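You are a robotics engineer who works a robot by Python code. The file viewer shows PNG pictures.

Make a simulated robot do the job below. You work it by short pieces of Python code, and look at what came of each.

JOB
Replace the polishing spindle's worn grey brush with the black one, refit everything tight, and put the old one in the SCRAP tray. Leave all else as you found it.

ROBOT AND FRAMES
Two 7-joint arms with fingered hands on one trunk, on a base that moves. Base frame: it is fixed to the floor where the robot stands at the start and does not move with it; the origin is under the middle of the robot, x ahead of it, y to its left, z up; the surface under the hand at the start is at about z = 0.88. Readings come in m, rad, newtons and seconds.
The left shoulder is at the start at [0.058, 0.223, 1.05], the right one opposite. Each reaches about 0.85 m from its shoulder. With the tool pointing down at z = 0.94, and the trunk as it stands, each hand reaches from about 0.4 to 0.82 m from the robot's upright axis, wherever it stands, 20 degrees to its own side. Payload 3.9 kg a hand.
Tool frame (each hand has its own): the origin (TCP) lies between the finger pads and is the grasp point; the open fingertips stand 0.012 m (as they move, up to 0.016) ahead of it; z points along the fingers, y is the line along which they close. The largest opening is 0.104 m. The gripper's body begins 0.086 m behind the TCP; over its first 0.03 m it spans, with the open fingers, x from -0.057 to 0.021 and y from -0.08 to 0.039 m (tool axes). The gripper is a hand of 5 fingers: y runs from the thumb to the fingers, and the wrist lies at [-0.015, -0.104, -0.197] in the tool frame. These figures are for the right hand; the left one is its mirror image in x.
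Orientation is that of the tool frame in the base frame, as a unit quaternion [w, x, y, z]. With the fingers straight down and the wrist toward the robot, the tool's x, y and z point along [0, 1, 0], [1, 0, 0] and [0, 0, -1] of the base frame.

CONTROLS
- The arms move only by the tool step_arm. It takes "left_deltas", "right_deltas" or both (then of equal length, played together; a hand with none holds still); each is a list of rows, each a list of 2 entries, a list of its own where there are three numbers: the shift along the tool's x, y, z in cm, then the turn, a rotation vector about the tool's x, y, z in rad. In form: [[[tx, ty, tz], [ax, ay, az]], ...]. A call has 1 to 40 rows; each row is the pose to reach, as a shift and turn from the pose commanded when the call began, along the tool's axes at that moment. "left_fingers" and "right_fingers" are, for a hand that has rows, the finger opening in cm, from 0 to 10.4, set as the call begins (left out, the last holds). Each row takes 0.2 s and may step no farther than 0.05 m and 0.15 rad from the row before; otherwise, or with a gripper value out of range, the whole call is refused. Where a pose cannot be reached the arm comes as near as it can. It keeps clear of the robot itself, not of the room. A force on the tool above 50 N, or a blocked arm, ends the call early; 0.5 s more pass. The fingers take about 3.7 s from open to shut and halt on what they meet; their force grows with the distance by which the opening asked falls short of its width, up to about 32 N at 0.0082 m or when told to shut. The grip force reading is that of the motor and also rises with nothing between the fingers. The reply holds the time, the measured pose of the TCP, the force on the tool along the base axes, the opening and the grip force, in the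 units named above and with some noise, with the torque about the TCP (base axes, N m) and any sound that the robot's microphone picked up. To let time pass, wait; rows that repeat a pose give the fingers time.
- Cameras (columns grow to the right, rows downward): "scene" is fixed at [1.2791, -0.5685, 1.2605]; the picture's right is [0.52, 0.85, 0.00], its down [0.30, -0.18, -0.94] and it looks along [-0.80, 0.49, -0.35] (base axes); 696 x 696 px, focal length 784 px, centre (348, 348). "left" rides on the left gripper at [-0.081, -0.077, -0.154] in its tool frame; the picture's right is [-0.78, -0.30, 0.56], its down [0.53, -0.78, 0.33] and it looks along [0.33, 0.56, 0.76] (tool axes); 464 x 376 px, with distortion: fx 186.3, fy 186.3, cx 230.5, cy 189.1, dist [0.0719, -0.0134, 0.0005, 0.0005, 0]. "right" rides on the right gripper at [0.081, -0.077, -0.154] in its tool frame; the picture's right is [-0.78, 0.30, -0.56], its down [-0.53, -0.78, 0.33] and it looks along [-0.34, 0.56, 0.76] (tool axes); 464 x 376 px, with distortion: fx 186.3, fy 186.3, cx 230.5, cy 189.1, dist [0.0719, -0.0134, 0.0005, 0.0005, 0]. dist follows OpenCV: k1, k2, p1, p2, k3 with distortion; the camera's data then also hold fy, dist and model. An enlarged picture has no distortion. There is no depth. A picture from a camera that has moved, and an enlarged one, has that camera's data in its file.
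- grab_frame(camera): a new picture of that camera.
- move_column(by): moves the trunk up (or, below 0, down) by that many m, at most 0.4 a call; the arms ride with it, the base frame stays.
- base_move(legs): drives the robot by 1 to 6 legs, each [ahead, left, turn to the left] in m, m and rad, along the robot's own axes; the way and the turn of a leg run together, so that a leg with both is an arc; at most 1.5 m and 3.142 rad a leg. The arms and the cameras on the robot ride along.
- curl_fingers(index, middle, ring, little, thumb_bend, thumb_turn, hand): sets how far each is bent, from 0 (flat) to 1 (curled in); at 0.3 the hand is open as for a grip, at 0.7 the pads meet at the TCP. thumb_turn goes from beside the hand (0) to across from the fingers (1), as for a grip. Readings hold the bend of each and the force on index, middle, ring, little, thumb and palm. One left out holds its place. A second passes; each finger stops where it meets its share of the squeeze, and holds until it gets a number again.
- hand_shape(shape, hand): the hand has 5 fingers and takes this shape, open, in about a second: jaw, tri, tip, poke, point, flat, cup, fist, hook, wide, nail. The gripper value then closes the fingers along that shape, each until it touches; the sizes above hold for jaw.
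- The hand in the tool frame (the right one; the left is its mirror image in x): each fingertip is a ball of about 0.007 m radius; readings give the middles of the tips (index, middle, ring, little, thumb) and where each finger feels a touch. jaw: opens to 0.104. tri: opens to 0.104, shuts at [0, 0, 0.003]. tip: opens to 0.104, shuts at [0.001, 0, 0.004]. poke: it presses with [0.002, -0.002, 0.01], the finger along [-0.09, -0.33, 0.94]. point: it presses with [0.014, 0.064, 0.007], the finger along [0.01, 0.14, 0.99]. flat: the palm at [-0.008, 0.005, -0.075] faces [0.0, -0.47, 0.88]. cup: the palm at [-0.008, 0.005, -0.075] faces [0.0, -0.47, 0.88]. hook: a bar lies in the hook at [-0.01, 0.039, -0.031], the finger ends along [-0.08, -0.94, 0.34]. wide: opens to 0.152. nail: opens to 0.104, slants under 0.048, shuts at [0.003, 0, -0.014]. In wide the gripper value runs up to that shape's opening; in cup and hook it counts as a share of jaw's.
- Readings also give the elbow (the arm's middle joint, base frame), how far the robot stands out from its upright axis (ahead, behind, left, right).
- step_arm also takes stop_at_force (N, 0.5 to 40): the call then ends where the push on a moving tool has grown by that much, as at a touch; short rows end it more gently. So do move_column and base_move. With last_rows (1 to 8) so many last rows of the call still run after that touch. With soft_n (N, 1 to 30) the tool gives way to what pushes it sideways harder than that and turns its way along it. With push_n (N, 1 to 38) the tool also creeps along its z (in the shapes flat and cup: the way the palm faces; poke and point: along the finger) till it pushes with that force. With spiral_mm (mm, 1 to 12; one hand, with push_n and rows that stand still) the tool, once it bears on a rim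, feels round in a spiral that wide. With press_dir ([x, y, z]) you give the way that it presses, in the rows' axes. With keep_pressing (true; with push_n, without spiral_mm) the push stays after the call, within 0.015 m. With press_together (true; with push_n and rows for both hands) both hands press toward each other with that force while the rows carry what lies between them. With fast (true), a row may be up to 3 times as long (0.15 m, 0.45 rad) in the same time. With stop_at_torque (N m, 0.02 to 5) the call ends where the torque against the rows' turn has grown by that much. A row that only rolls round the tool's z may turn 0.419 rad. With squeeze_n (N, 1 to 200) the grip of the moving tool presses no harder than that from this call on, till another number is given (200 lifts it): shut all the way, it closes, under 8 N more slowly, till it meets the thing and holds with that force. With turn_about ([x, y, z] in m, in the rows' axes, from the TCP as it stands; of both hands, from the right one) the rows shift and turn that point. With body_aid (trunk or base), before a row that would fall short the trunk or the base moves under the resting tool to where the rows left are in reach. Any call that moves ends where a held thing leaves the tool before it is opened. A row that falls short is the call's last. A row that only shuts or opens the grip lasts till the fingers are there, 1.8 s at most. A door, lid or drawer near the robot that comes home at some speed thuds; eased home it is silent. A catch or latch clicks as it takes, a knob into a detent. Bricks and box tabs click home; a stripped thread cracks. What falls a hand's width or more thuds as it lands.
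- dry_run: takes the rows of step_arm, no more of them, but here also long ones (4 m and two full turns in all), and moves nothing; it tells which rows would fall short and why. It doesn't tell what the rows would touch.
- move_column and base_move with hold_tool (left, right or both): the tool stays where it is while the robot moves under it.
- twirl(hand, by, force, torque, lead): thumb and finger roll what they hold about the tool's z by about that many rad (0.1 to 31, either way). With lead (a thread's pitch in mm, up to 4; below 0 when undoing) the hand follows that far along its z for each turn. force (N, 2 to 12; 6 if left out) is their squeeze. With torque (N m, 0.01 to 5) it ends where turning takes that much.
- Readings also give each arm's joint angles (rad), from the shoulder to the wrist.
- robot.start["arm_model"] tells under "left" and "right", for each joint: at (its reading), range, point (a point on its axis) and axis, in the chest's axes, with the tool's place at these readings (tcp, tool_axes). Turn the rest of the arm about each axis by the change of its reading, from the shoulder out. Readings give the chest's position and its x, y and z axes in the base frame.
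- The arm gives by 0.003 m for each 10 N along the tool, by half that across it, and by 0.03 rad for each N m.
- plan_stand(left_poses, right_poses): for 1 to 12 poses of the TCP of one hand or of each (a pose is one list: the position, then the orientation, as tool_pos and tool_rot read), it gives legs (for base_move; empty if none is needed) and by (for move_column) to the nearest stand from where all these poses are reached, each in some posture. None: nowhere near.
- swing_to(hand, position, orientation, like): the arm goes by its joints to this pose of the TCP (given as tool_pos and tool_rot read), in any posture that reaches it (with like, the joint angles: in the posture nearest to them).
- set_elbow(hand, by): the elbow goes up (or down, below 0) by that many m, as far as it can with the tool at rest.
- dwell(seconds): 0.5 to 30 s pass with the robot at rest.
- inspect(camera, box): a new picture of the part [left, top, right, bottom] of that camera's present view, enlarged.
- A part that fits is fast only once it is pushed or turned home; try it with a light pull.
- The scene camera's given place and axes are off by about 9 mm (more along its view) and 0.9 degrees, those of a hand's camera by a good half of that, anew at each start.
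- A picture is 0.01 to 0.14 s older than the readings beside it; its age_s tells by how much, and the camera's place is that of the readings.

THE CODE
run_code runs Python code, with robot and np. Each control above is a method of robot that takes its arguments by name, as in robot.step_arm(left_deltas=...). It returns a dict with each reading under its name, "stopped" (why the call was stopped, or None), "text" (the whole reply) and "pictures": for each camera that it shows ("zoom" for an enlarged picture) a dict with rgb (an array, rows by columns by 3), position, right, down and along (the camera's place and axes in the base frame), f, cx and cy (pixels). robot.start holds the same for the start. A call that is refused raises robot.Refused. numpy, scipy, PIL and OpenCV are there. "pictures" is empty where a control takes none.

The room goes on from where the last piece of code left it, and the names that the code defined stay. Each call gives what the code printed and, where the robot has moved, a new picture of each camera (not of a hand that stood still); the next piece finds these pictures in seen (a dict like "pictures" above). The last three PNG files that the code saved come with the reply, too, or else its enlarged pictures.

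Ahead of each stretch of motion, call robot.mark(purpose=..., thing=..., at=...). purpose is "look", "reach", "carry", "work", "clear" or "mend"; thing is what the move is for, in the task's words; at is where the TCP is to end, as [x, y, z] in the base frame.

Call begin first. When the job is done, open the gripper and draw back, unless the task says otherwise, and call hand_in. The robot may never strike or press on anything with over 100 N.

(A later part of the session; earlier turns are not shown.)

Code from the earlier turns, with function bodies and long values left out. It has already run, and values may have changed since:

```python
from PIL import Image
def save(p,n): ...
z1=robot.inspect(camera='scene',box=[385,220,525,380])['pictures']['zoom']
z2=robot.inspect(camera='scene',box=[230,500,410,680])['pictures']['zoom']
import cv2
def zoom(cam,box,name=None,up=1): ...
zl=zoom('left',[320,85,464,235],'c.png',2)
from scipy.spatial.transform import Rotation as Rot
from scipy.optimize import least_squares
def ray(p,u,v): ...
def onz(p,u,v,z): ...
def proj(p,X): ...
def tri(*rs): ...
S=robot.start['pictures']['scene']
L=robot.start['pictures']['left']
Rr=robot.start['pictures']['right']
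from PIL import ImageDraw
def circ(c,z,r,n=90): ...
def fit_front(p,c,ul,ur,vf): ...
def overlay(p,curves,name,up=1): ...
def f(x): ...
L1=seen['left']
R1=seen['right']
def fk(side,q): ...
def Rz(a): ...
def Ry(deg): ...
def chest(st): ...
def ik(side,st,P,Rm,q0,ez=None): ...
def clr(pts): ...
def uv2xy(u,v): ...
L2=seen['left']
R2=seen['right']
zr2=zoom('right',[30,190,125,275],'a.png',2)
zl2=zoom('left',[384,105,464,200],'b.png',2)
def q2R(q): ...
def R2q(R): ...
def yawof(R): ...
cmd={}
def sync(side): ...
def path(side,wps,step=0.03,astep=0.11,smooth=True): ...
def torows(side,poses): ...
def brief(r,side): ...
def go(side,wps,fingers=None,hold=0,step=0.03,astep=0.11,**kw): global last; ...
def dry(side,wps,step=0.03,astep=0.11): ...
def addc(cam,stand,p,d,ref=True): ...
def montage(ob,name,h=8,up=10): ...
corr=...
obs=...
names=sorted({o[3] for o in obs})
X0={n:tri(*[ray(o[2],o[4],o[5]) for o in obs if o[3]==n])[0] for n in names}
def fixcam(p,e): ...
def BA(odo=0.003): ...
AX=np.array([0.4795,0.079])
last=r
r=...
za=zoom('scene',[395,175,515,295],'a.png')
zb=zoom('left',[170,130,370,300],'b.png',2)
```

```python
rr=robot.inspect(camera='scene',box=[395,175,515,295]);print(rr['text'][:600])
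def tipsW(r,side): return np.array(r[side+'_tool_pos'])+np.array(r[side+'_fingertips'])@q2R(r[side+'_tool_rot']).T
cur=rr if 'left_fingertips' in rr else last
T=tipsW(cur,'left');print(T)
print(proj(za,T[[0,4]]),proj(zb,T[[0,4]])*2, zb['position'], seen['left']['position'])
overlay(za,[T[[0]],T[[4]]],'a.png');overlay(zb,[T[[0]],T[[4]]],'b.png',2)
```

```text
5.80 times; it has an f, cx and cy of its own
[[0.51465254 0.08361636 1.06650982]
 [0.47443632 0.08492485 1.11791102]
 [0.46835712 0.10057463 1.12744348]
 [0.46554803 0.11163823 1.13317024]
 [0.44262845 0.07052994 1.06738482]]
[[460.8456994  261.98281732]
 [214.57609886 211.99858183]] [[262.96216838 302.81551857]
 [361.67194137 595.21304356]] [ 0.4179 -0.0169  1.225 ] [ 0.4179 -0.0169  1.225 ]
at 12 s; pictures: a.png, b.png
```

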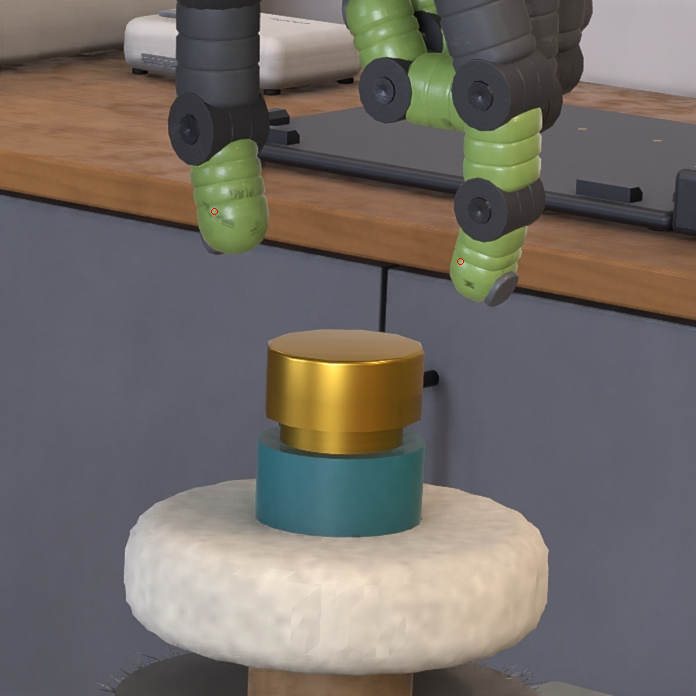

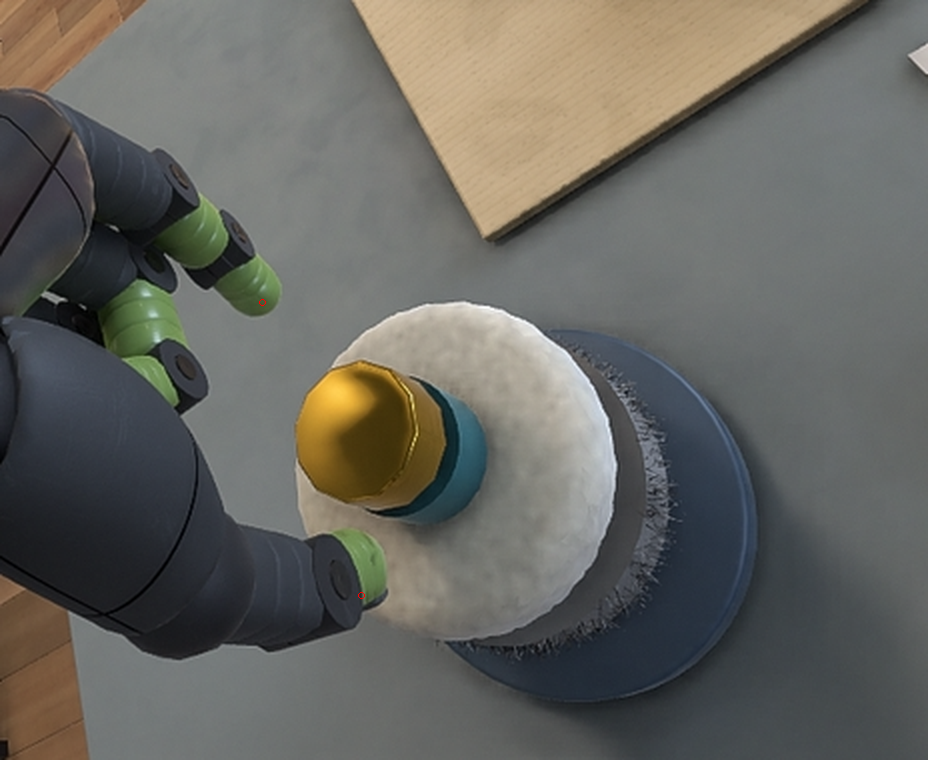

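```python
yv=q2R(last['left_tool_rot'])[:,1]
Ti=T[0]-yv*0.0008;Tt=T[4]+yv*0.0008
obs+=[['scene',1,za,Ti,481,271,3],['scene',1,za,Tt,234,221,3],['left',1,zb,Ti,256/2,290/2,1.5],['left',1,zb,Tt,354/2,566/2,2.5],
      ['left',1,zb,'cap',356/2,432/2,1.0],['left',1,zb,'bNL',485/2,238/2,1.2],['left',1,zb,'fL',908/2,56/2,1.2],['left',1,seen['left'],'bFL',230,107,1.0]]
obs=[o for o in obs if not(isinstance(o[3],str) and o[3]=='cBL')]
names=sorted({o[3] for o in obs if isinstance(o[3],str)})
for odo in (1e-4,0.008):
    (E,od,X),s=BA(odo);print('cost',round(2*s.cost,1),len(s.fun)-len(s.x),'odo',od.round(4))
    for k in E: print(k,E[k].round(4))
    for k in X: print(k,X[k].round(4))
vs=[(362,360),(392,371),(412,397),(418,430),(408,467),(384,494),(352,503),(319,491),(298,463),(296,425),(310,391),(334,368)]
Vv=np.array([onz(fixcam(zb,E['left']),u/2,v/2,X['cap'][2]) for u,v in vs]);c=Vv.mean(0);print(c,np.linalg.norm(Vv-c,axis=1).round(4),(np.degrees(np.arctan2(*(Vv-c)[:,1::-1].T))%30).round(1))
```

```text
cost 48.1 62 odo [ 0. -0. -0.]
scene [-0.0012  0.0008 -0.0024  0.0027 -0.0044  0.0031]
left [ 0.0028  0.0035 -0.0066  0.003  -0.0038  0.0011]
right [ 0.0051  0.0035 -0.0069 -0.0018  0.0097 -0.0078]
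bFL [0.8944 0.1234 0.8888]
bNL [0.602  0.0709 0.8878]
cTL [ 0.5593 -0.1052  1.1456]
cap [0.4783 0.0752 1.0442]
fL [ 0.6016 -0.1008  0.8833]
hub [ 0.8695 -0.349   0.9337]
tFL [0.8701 0.4221 0.8806]
tNL [0.2849 0.3182 0.8781]
cost 38.8 62 odo [ 0.0015  0.0008 -0.0028]
scene [ 0.0003  0.0006 -0.0007  0.0023 -0.0049  0.0007]
left [ 0.0023  0.0033 -0.0061  0.0003 -0.0044 -0.0018]
right [ 0.0049  0.0031 -0.0066 -0.0007  0.0093 -0.007 ]
bFL [0.895  0.1265 0.8876]
bNL [0.6014 0.0725 0.8876]
cTL [ 0.559  -0.1042  1.145 ]
cap [0.478  0.076  1.0438]
fL [ 0.6016 -0.0995  0.8832]
hub [ 0.8695 -0.3471  0.9334]
tFL [0.8728 0.4276 0.8758]
tNL [0.2833 0.3166 0.8838]
[0.47917812 0.0756695  1.0438138 ] [0.0178 0.0172 0.0171 0.0173 0.0177 0.0181 0.018  0.0181 0.0187 0.0184
 0.0181 0.018 ] [11.6  9.9  9.3 11.3 11.6 13.2 14.4 11.6 10.3  8.9  8.4  9.2]
at 12 s; pictures: none, as the robot has not moved
```

```python
AX=np.array([0.4786,0.0757]);sync('left')
ref0=zoom('scene',[395,220,515,340])
r=go('left',[((AX[0]+0.0007,AX[1],1.0405),Ry(-4.5),0.007)],fingers=4.6,hold=1)
r=go('left',[(cmd['left'][0],None)],fingers=0,squeeze_n=20,hold=1)
print(r['text'])
za=zoom('scene',[395,200,515,320],'a.png')
zb=zoom('left',[180,170,290,270],'b.png',2)
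```

```text
t 13.3 stopped None | pos [0.4773, 0.0763, 1.0407] yaw -4.5 z [-0.002 -0.004 -1.   ] F [-0.2, 0.9, -0.1] M [0.02, -0.01, 0.0] open 0.0444 grip 0.0 ff [0.0, 0.1, 0.1, 0.1, 0.0, 0.0] elbow [0.0809, 0.1267, 1.1641] q [1.213, 0.29, -1.122, 1.443, 1.124, -1.199, 0.08] chest [0.0869, -0.3275, 1.2691]
    left joints allow a turn about the tool's z of : [1.222, -2.443]
t 15.1 stopped None | pos [0.4777, 0.0761, 1.0407] yaw -4.5 z [-0.002 -0.004 -1.   ] F [1.3, -0.8, 0.3] M [-0.02, -0.01, 0.0] open 0.0278 grip 20.1 ff [20.1, 0.0, 0.0, 0.0, 18.6, 0.1] elbow [0.0809, 0.1267, 1.1641] q [1.213, 0.291, -1.122, 1.445, 1.124, -1.199, 0.082] chest [0.0876, -0.3276, 1.2691]
    left_mean force : [0.79, -0.19, 0.06]
    left_touch : [[0.0007, 0.0191, 0.0041], None, None, None, [-0.0001, -0.016, 0.0022]]
    right_mean force : [0.2, 0.26, 0.2]
    left joints allow a turn about the tool's z of : [1.222, -2.443]
t: 15.1
left_tool_pos: [0.4777, 0.0761, 1.0407]
left_tool_rot: [0.001, 0.734, 0.679, -0.002]
left_contact_force: [1.3, -0.8, 0.3]
left_mean force: [0.79, -0.19, 0.06]
left_moment: [-0.02, -0.01, 0.0]
left_opening: 0.0278
left_grasp_force: 20.1
left_shape: tip
left_bend: [0.57, 0.98, 1.0, 1.0, 0.6, 1.0]
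left_finger forces: [20.1, 0.0, 0.0, 0.0, 18.6, 0.1]
left_fingertips: [[0.0007, 0.0231, 0.004], [0.009, -0.0039, -0.0547], [0.025, -0.0077, -0.0616], [0.0356, -0.0073, -0.0678], [0.0005, -0.0223, 0.0031]]
left_touch: [[0.0007, 0.0191, 0.0041], -, -, -, [-0.0001, -0.016, 0.0022]]
left_joint angles: [1.213, 0.291, -1.122, 1.445, 1.124, -1.199, 0.082]
left_elbow: [0.0809, 0.1267, 1.1641]
right_tool_pos: [0.5978, 0.0082, 1.2844]
right_tool_rot: [-0.001, 0.348, 0.938, 0.0]
right_contact_force: [0.1, -0.5, -0.6]
right_mean force: [0.2, 0.26, 0.2]
right_moment: [0.02, -0.01, 0.01]
right_opening: 0.1036
right_grasp_force: 0.1
right_shape: jaw
right_bend: [0.3, 0.3, 0.3, 0.3, 0.3, 0.97]
right_finger forces: [0.0, 0.1, 0.0, 0.0, 0.1, 0.0]
right_fingertips: [[0.0058, 0.0576, 0.003], [-0.0109, 0.0593, 0.0039], [-0.0288, 0.0594, 0.0], [-0.0428, 0.0561, -0.0184], [-0.0002, -0.0588, 0.002]]
right_joint angles: [1.817, 0.595, -1.248, 1.478, -1.909, 1.625, -2.321]
right_elbow: [0.5856, -0.3478, 1.3445]
left joints allow a turn about the tool's z of: [1.222, -2.443]
trunk travel left (down, up): [-0.383, 0.008]
robot x, y, heading: [0.1052, -0.307, 0.86]
stands out: [0.636, 0.306, 0.375, 0.469]
chest position: [0.0876, -0.3276, 1.2691]
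chest axes: [[0.6514, 0.7588, -0.0032], [-0.7588, 0.6514, 0.0011], [0.0029, 0.0017, 1.0]]
at 15 s; pictures: scene, left, a.png, b.png
```

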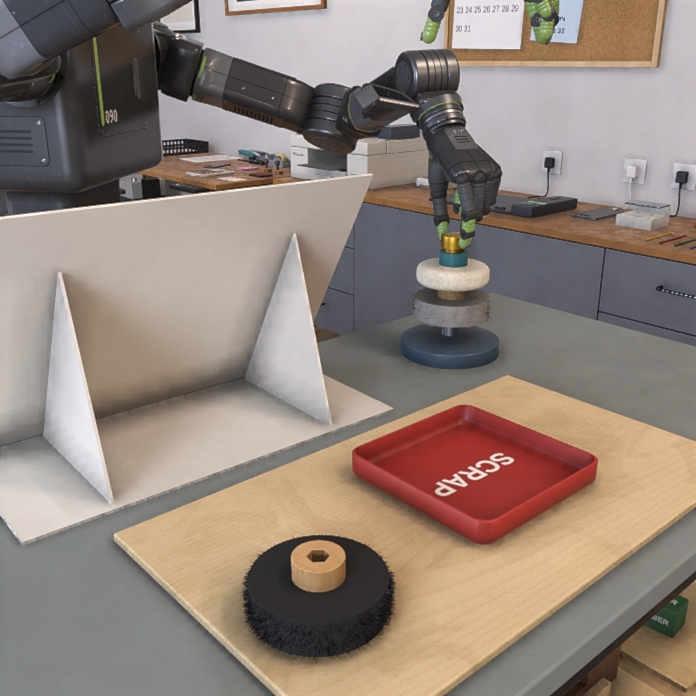

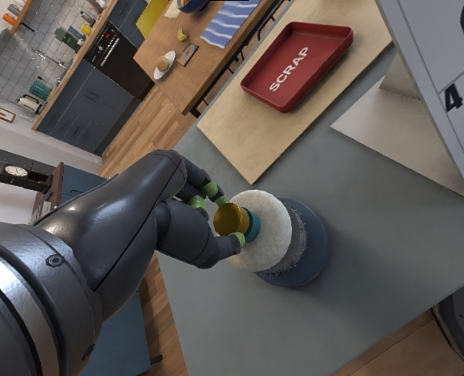

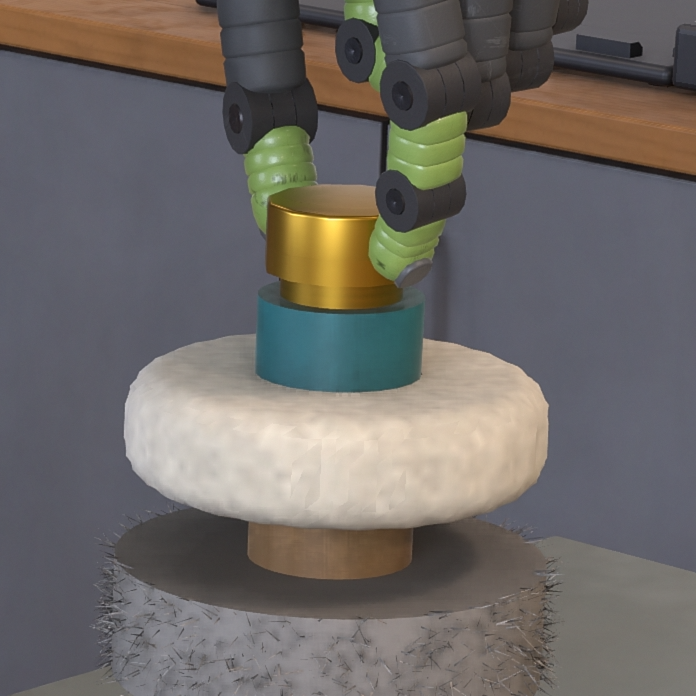

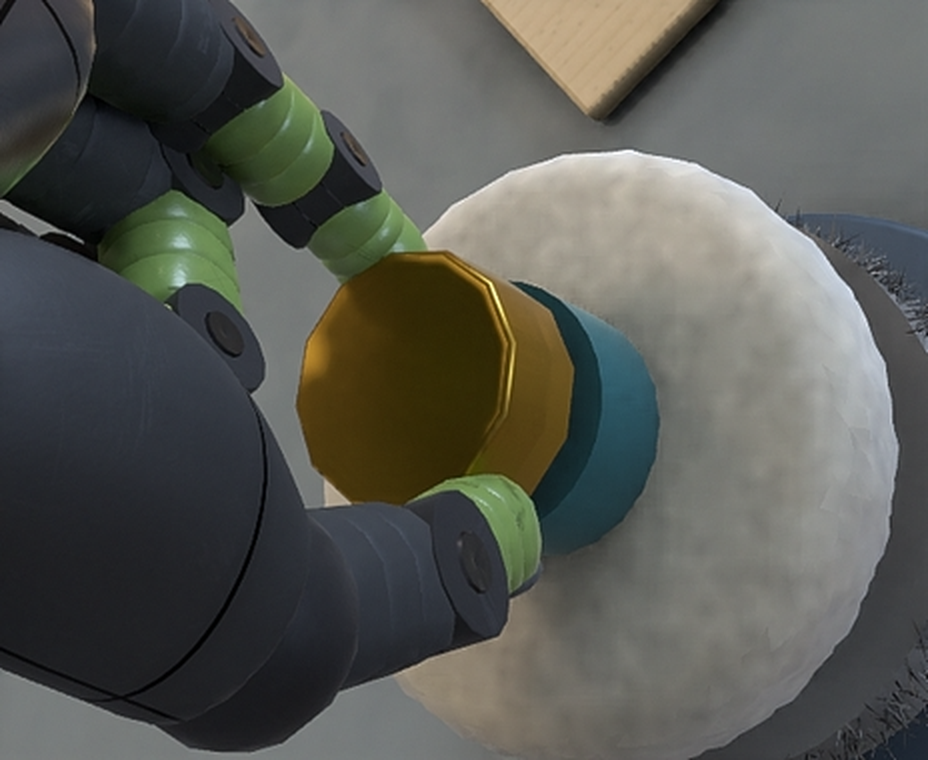

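```python
robot.mark(purpose='work',thing="polishing spindle's nut",at=[0.478,0.076,1.041])
r=go('left',[(cmd['left'][0],Ry(16))],astep=0.045,stop_at_torque=0.6)
print(r['left_fingertips'])
za=zoom('scene',[395,220,515,340])
Image.fromarray(np.hstack([ref0['rgb'],za['rgb']])).save('a.png')
zb=zoom('left',[180,170,290,270],'b.png',2)
```

```text
t 17.2 stopped None | pos [0.4779, 0.0739, 1.0412] yaw 15.8 z [ 0.    -0.003 -1.   ] F [0.0, -0.7, 0.2] M [-0.02, 0.03, -0.05] open 0.0274 grip 20.3 ff [19.6, 0.0, 0.0, 0.0, 19.5, 0.1] elbow [0.085, 0.1177, 1.1614] q [1.201, 0.269, -1.148, 1.539, 0.853, -1.3, 0.548] chest [0.087, -0.3279, 1.2691]
    left_touch : [[0.0008, 0.0185, 0.0042], None, None, None, [0.001, -0.0169, 0.0033]]
    left joints allow a turn about the tool's z of : [1.571, -2.094]
[[0.0012, 0.0217, 0.0039], [0.0092, -0.0012, -0.0599], [0.0242, -0.0059, -0.0661], [0.0372, -0.0045, -0.0712], [0.0013, -0.0216, 0.0029]]
at 17 s; pictures: scene, left, a.png, b.png
```

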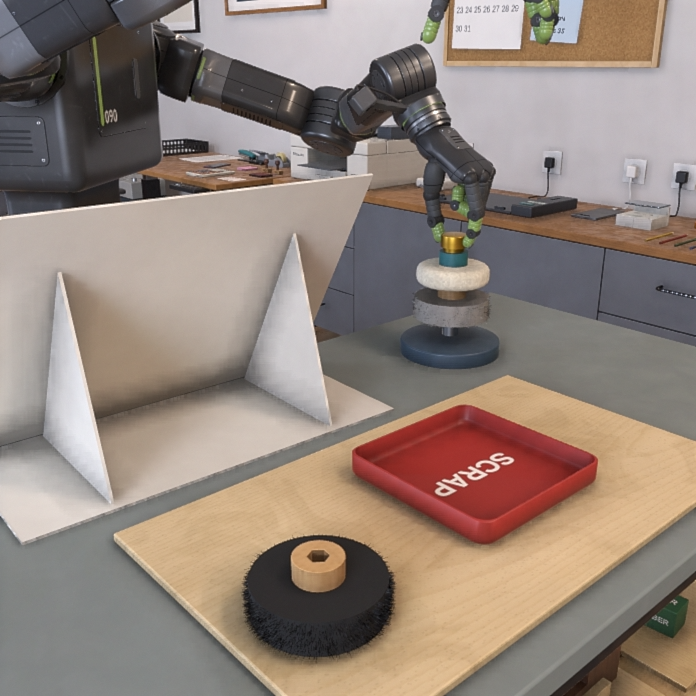

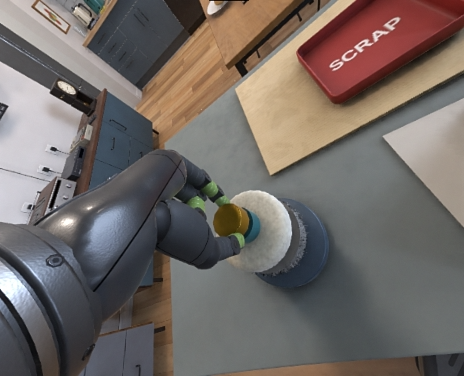

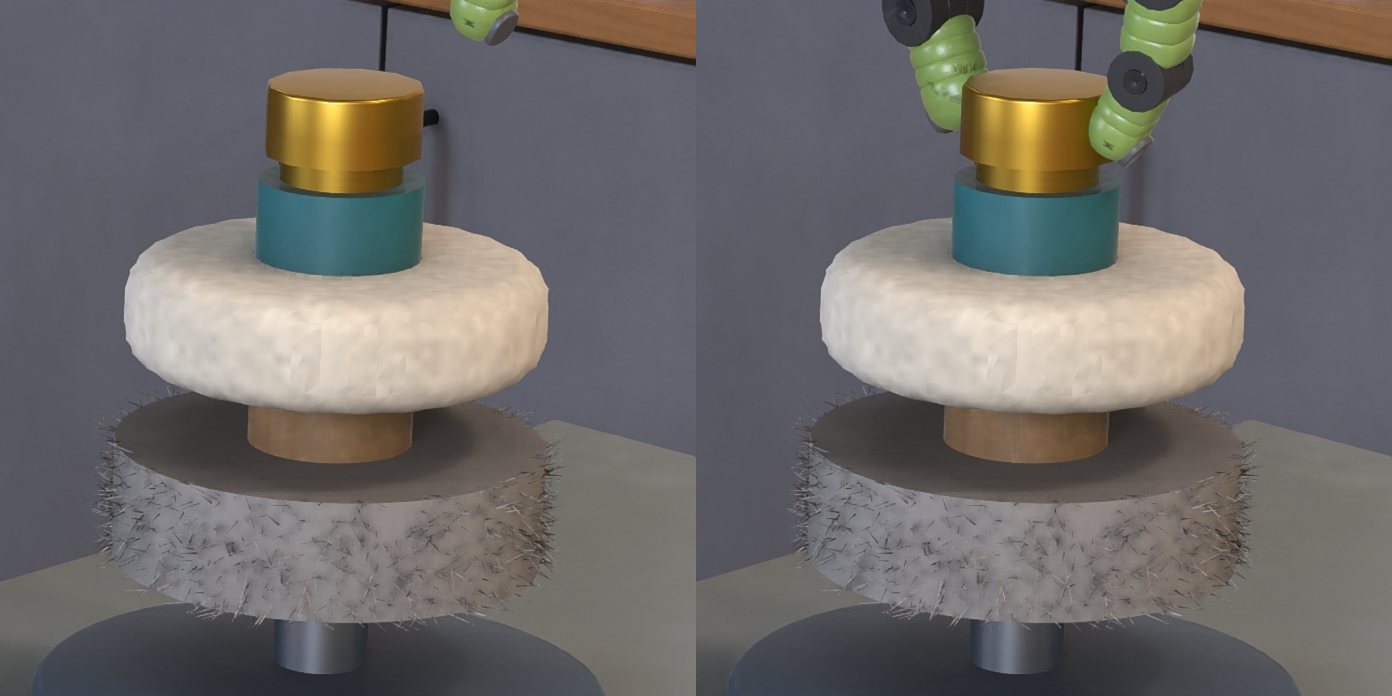

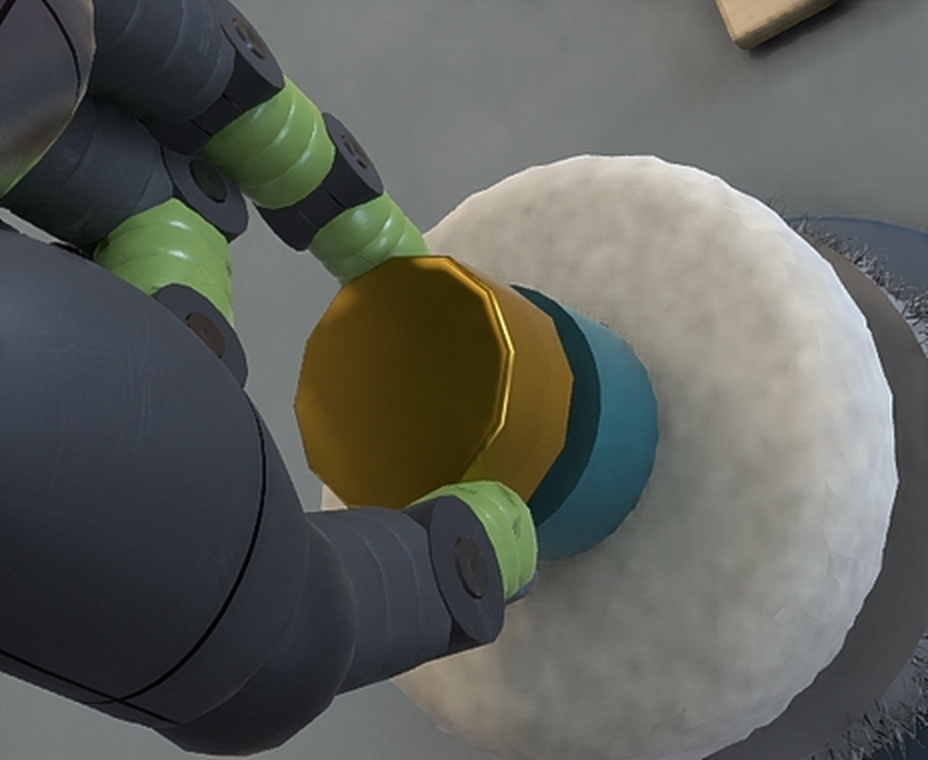

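```python
r=robot.twirl(hand='left',by=-6.28,force=6,lead=-1.5);last=r;sync('left');print(r['text'])
za=zoom('scene',[395,220,515,340])
Image.fromarray(np.hstack([ref0['rgb'],za['rgb']])).save('a.png')
zb=zoom('left',[180,170,290,270],'b.png',2)
```

```text
t: 82.1
left_tool_pos: [0.4782, 0.0768, 1.0414]
left_tool_rot: [-0.002, 0.326, 0.945, -0.004]
left_contact_force: [0.2, 0.0, 0.6]
left_mean force: [-0.16, 0.17, 0.0]
left_moment: [0.0, 0.01, 0.0]
left_opening: 0.0364
left_grasp_force: 0.1
left_shape: tip
left_bend: [0.54, 0.94, 0.96, 0.98, 0.56, 1.0]
left_finger forces: [0.1, 0.0, 0.0, 0.0, 0.0, 0.1]
left_fingertips: [[0.0, 0.0268, 0.0048], [0.0091, -0.004, -0.0482], [0.0247, -0.0078, -0.057], [0.0359, -0.007, -0.0642], [0.0, -0.0277, 0.0027]]
left_joint angles: [1.398, 0.18, -1.438, 1.51, 0.77, -1.517, 1.346]
left_elbow: [0.1203, 0.1169, 1.2186]
right_tool_pos: [0.5975, 0.0082, 1.2845]
right_tool_rot: [-0.001, 0.348, 0.938, 0.0]
right_contact_force: [0.1, 0.3, 0.6]
right_mean force: [-0.07, 0.29, -0.13]
right_moment: [-0.01, 0.05, 0.02]
right_opening: 0.1036
right_grasp_force: 0.1
right_shape: jaw
right_bend: [0.3, 0.3, 0.3, 0.3, 0.3, 0.97]
right_finger forces: [0.1, 0.1, 0.1, 0.0, 0.1, 0.0]
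right_fingertips: [[0.0058, 0.0576, 0.003], [-0.0109, 0.0593, 0.0039], [-0.0288, 0.0594, 0.0], [-0.0428, 0.0561, -0.0184], [-0.0002, -0.0588, 0.002]]
right_joint angles: [1.812, 0.597, -1.25, 1.484, -1.911, 1.621, -2.318]
right_elbow: [0.5841, -0.3466, 1.3442]
trunk travel left (down, up): [-0.386, 0.005]
robot x, y, heading: [0.1052, -0.307, 0.86]
stands out: [0.636, 0.304, 0.324, 0.469]
chest position: [0.0876, -0.3272, 1.2731]
chest axes: [[0.6513, 0.7588, -0.0027], [-0.7588, 0.6513, 0.0009], [0.0025, 0.0014, 1.0]]
fingers rolled: -6.283
strokes: 8
at 82 s; pictures: scene, left, a.png, b.png
```

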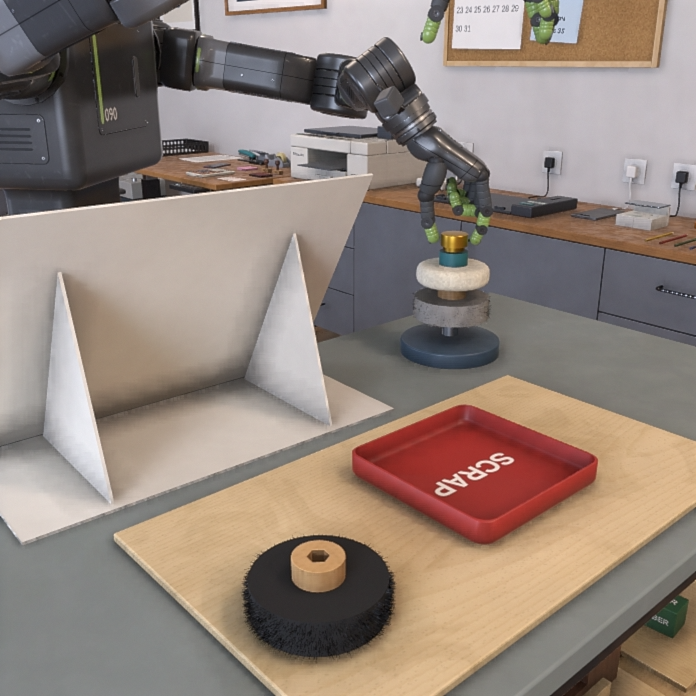

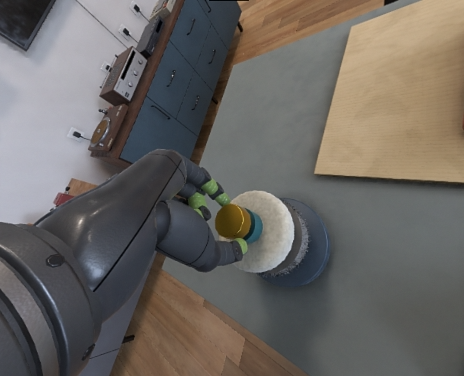

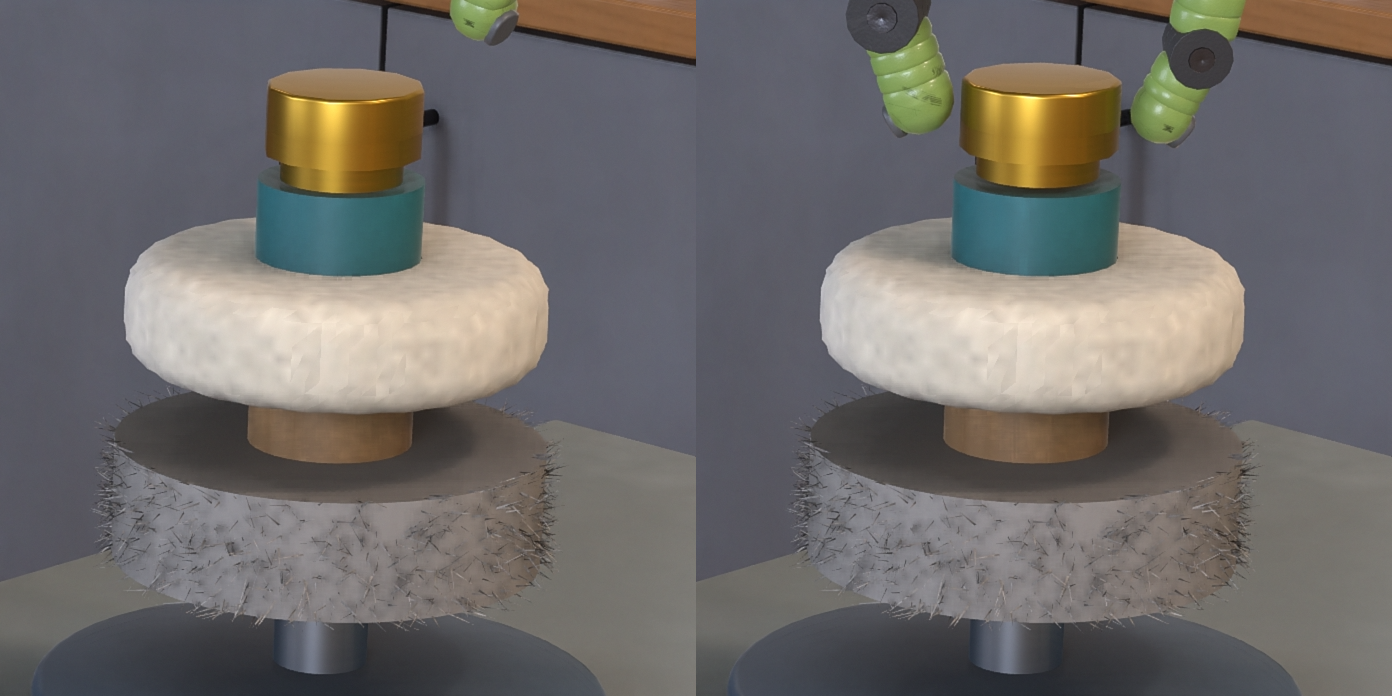

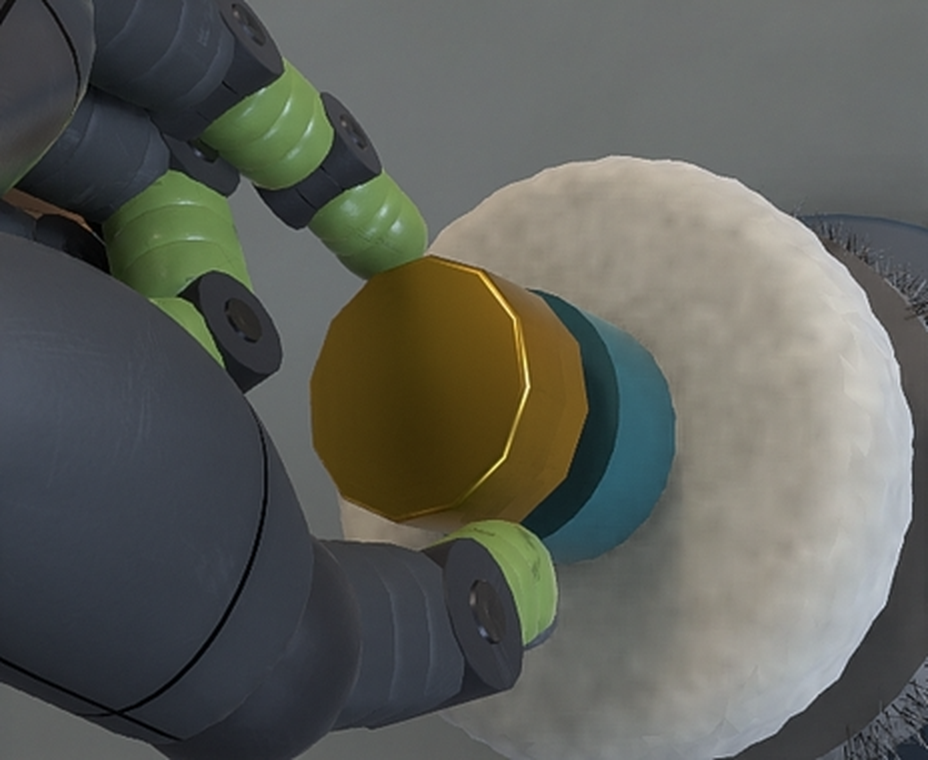

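```python
r=robot.twirl(hand='left',by=-19,force=6,lead=-1.25);last=r;sync('left');brief(r,'left');print(r['text'][-300:])
za=zoom('scene',[395,220,515,340])
Image.fromarray(np.hstack([ref0['rgb'],za['rgb']])).save('a.png')
zb=zoom('left',[180,170,290,270],'b.png',2)
```

```text
t 144.7 stopped None | pos [0.4796, 0.0755, 1.0442] yaw 112.4 z [-0.002 -0.013 -1.   ] F [0.0, 0.3, 0.4] M [0.03, 0.03, -0.01] open 0.0392 grip 0.1 ff [0.0, 0.1, 0.1, 0.0, 0.0, 0.1] elbow [0.2102, 0.0366, 1.2202] q [1.393, -0.183, -1.367, 0.967, 0.742, -2.018, 2.065] chest [0.0877, -0.3278, 1.2733]
    left_mean force : [-0.43, 0.27, -0.13]
    right_mean force : [-0.09, 0.06, 0.18]
    fingers rolled : -7.33
    strokes : 8
.3458]
trunk travel left (down, up): [-0.388, 0.004]
robot x, y, heading: [0.1052, -0.307, 0.86]
stands out: [0.636, 0.302, 0.285, 0.47]
chest position: [0.0877, -0.3278, 1.2733]
chest axes: [[0.6513, 0.7588, -0.0027], [-0.7588, 0.6513, 0.0015], [0.0029, 0.001, 1.0]]
fingers rolled: -7.33
strokes: 8
at 145 s; pictures: scene, left, a.png, b.png
```

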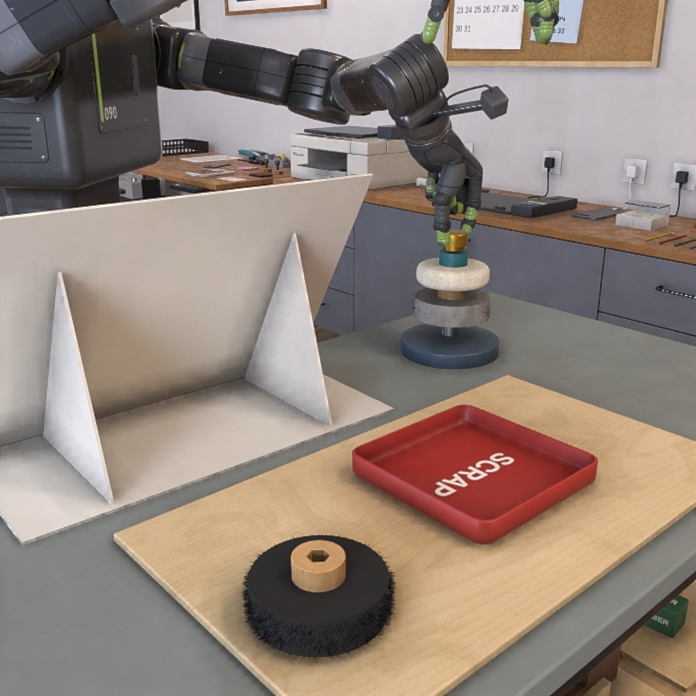

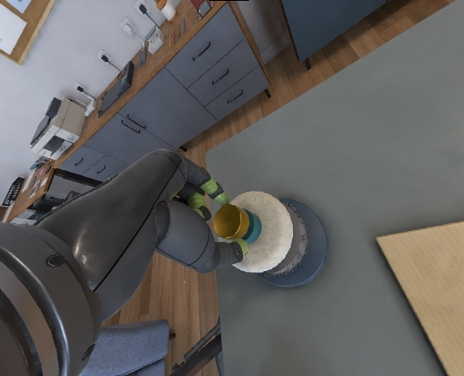

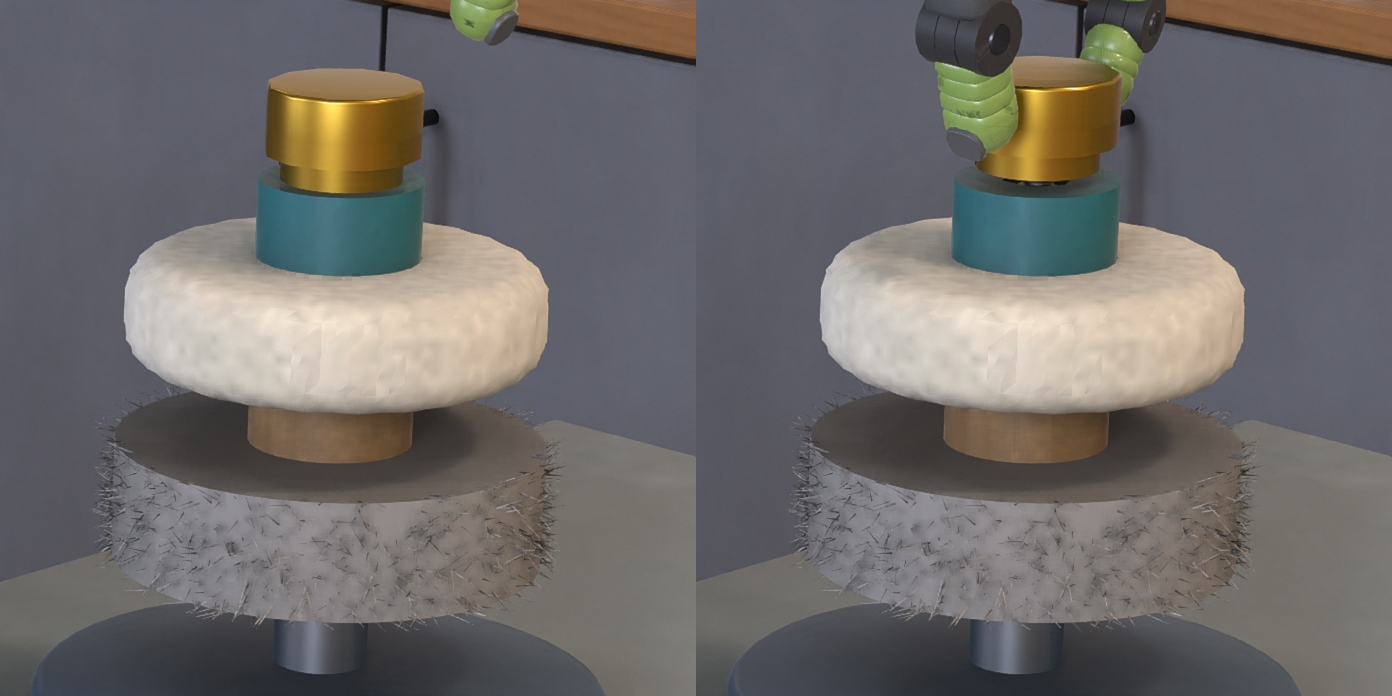

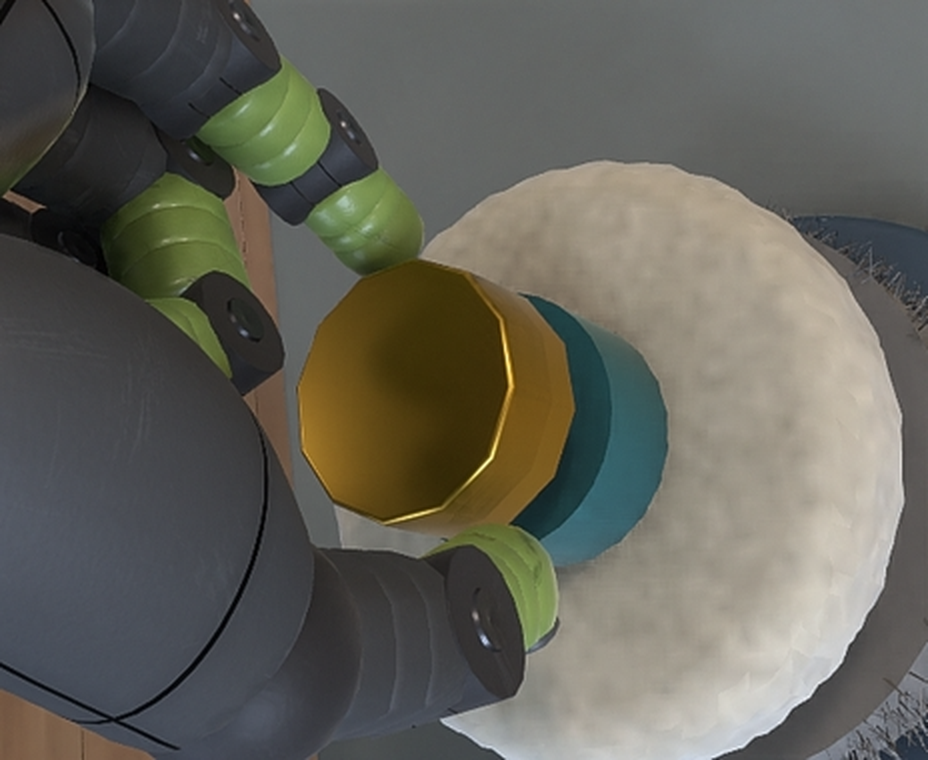

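```python
print(last['right_tool_pos'],last['right_fingertips'])
vs=[(421,260),(467,274),(501,323),(512,387),(492,459),(446,508),(387,522),(334,502),(302,453),(299,389),(317,326),(364,279)]
Vv=np.array([onz(fixcam(zb,E['left']),u/2,v/2,1.047) for u,v in vs]);c=Vv.mean(0);print(c,np.linalg.norm(Vv-c,axis=1).round(4),(np.degrees(np.arctan2(*(Vv-c)[:,1::-1].T))%30).round(1))
P=np.array([0.4785,0.0755,1.0437])
dry('left',[(P,Ry(30)),(P,Ry(-66))],astep=0.14)
def nutrise():
    a=zoom('scene',[395,220,515,340]);out=[]
    for im in (ref0,a):
        s=im['rgb'][20:215,335:355].astype(float).mean(1);g=(s[:,0]-s[:,2])/(s.sum(1)+1)
        i=np.where(g>0.15)[0];out.append((i[0],i[-1]))
    Image.fromarray(a['rgb']).save('a.png')
    return (np.array(out[0])-out[1])/4.25
print(nutrise())
```

```text
[0.5975, 0.0082, 1.2846] [[0.0058, 0.0576, 0.003], [-0.0109, 0.0593, 0.0039], [-0.0288, 0.0594, 0.0], [-0.0428, 0.0561, -0.0184], [-0.0002, -0.0588, 0.002]]
[0.48117069 0.07309201 1.047     ] [0.0176 0.0175 0.017  0.0172 0.0177 0.0177 0.0173 0.0176 0.0178 0.0175
 0.0181 0.0175] [20.8 24.1 23.5 24.2 23.5 24.8 24.5 23.5 23.6 24.  24.6 22.8]
every row is in reach
left fingertips at the last pose, as now bent (base frame): [[0.49, 0.052, 1.04], [0.485, 0.083, 1.092], [0.499, 0.092, 1.101], [0.51, 0.099, 1.108], [0.468, 0.102, 1.041]]
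[3.29411765 2.58823529]
at 145 s; pictures: scene, a.png
```

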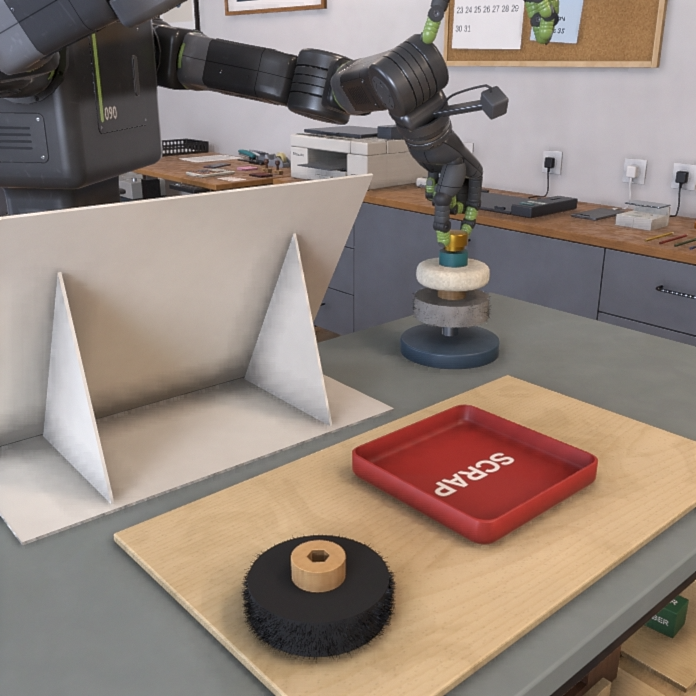

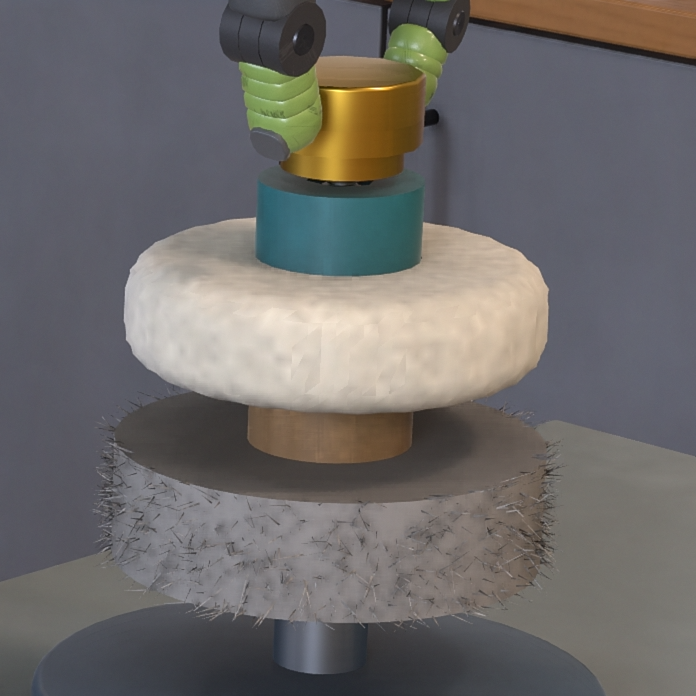

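```python
def syncv(side): cmd[side]=(np.array(last[side+'_tool_pos']),Ry(yawof(q2R(last[side+'_tool_rot']))))
def pinchc(r,side='left'):
    t=r.get(side+'_touch')
    if not t or t[0] is None or t[4] is None: return None
    return (np.array(r[side+'_tool_pos'])+q2R(r[side+'_tool_rot'])@((np.array(t[0])+np.array(t[4]))/2)).round(4)
syncv('left');AX=np.array([0.479,0.0755]);zn=1.0437
r=go('left',[((*AX,zn),Ry(30)),((*AX,zn),Ry(-51))],fingers=4.3,astep=0.146)
r=go('left',[(cmd['left'][0],None)],fingers=0,squeeze_n=10);print(pinchc(r))
if r['left_grasp_force']>6:
    r=go('left',[((*AX,zn+0.002),Ry(99))],astep=0.146);print(pinchc(r))
print(nutrise())
zb=zoom('left',[180,170,290,270],'b.png',2)
```

```text
t 149.2 stopped None | pos [0.4792, 0.0755, 1.0447] yaw -51.1 z [ 0.    -0.013 -1.   ] F [-0.3, 0.1, -0.5] M [0.02, 0.02, 0.0] open 0.0418 grip 0.1 ff [0.0, 0.0, 0.1, 0.1, 0.1, 0.1] elbow [0.1264, 0.1175, 1.2241] q [1.403, 0.166, -1.326, 0.944, 1.876, -1.304, -1.058] chest [0.0866, -0.3272, 1.2745]
    left joints allow a turn about the tool's z of : [0.349, -3.316]
t 150.8 stopped None | pos [0.4791, 0.075, 1.0445] yaw -50.8 z [-0.002 -0.013 -1.   ] F [0.6, -1.3, -1.5] M [-0.02, 0.01, -0.03] open 0.0291 grip 10.4 ff [9.6, 0.0, 0.0, 0.0, 8.1, 0.0] elbow [0.1264, 0.1175, 1.2241] q [1.403, 0.166, -1.328, 0.946, 1.874, -1.302, -1.054] chest [0.0865, -0.3275, 1.2745]
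    left_mean force : [0.31, -0.17, 0.11]
    left_touch : [[0.0002, 0.0169, 0.0041], None, None, None, [0.0004, -0.0177, 0.0032]]
    right_mean force : [-0.29, -0.01, -0.02]
    left joints allow a turn about the tool's z of : [0.349, -3.316]
[0.4791 0.0755 1.0408]
t 154.8 stopped None | pos [0.4796, 0.0765, 1.0449] yaw 99.2 z [ 0.003 -0.01  -1.   ] F [-1.0, -0.8, -2.5] M [0.01, -0.01, -0.02] open 0.031 grip 10.2 ff [8.7, 0.0, 0.1, 0.0, 9.2, 0.0] elbow [0.1874, 0.0602, 1.253] q [1.503, -0.082, -1.566, 1.148, 0.939, -1.857, 2.019] chest [0.0878, -0.3282, 1.2728]
    left_touch : [[-0.0001, 0.0169, 0.0035], None, None, None, [0.0002, -0.0189, 0.003]]
    left joints allow a turn about the tool's z of : [2.967, -0.698]
[0.4797 0.0755 1.0417]
[3.76470588 3.52941176]
at 155 s; pictures: scene, left, a.png, b.png
```

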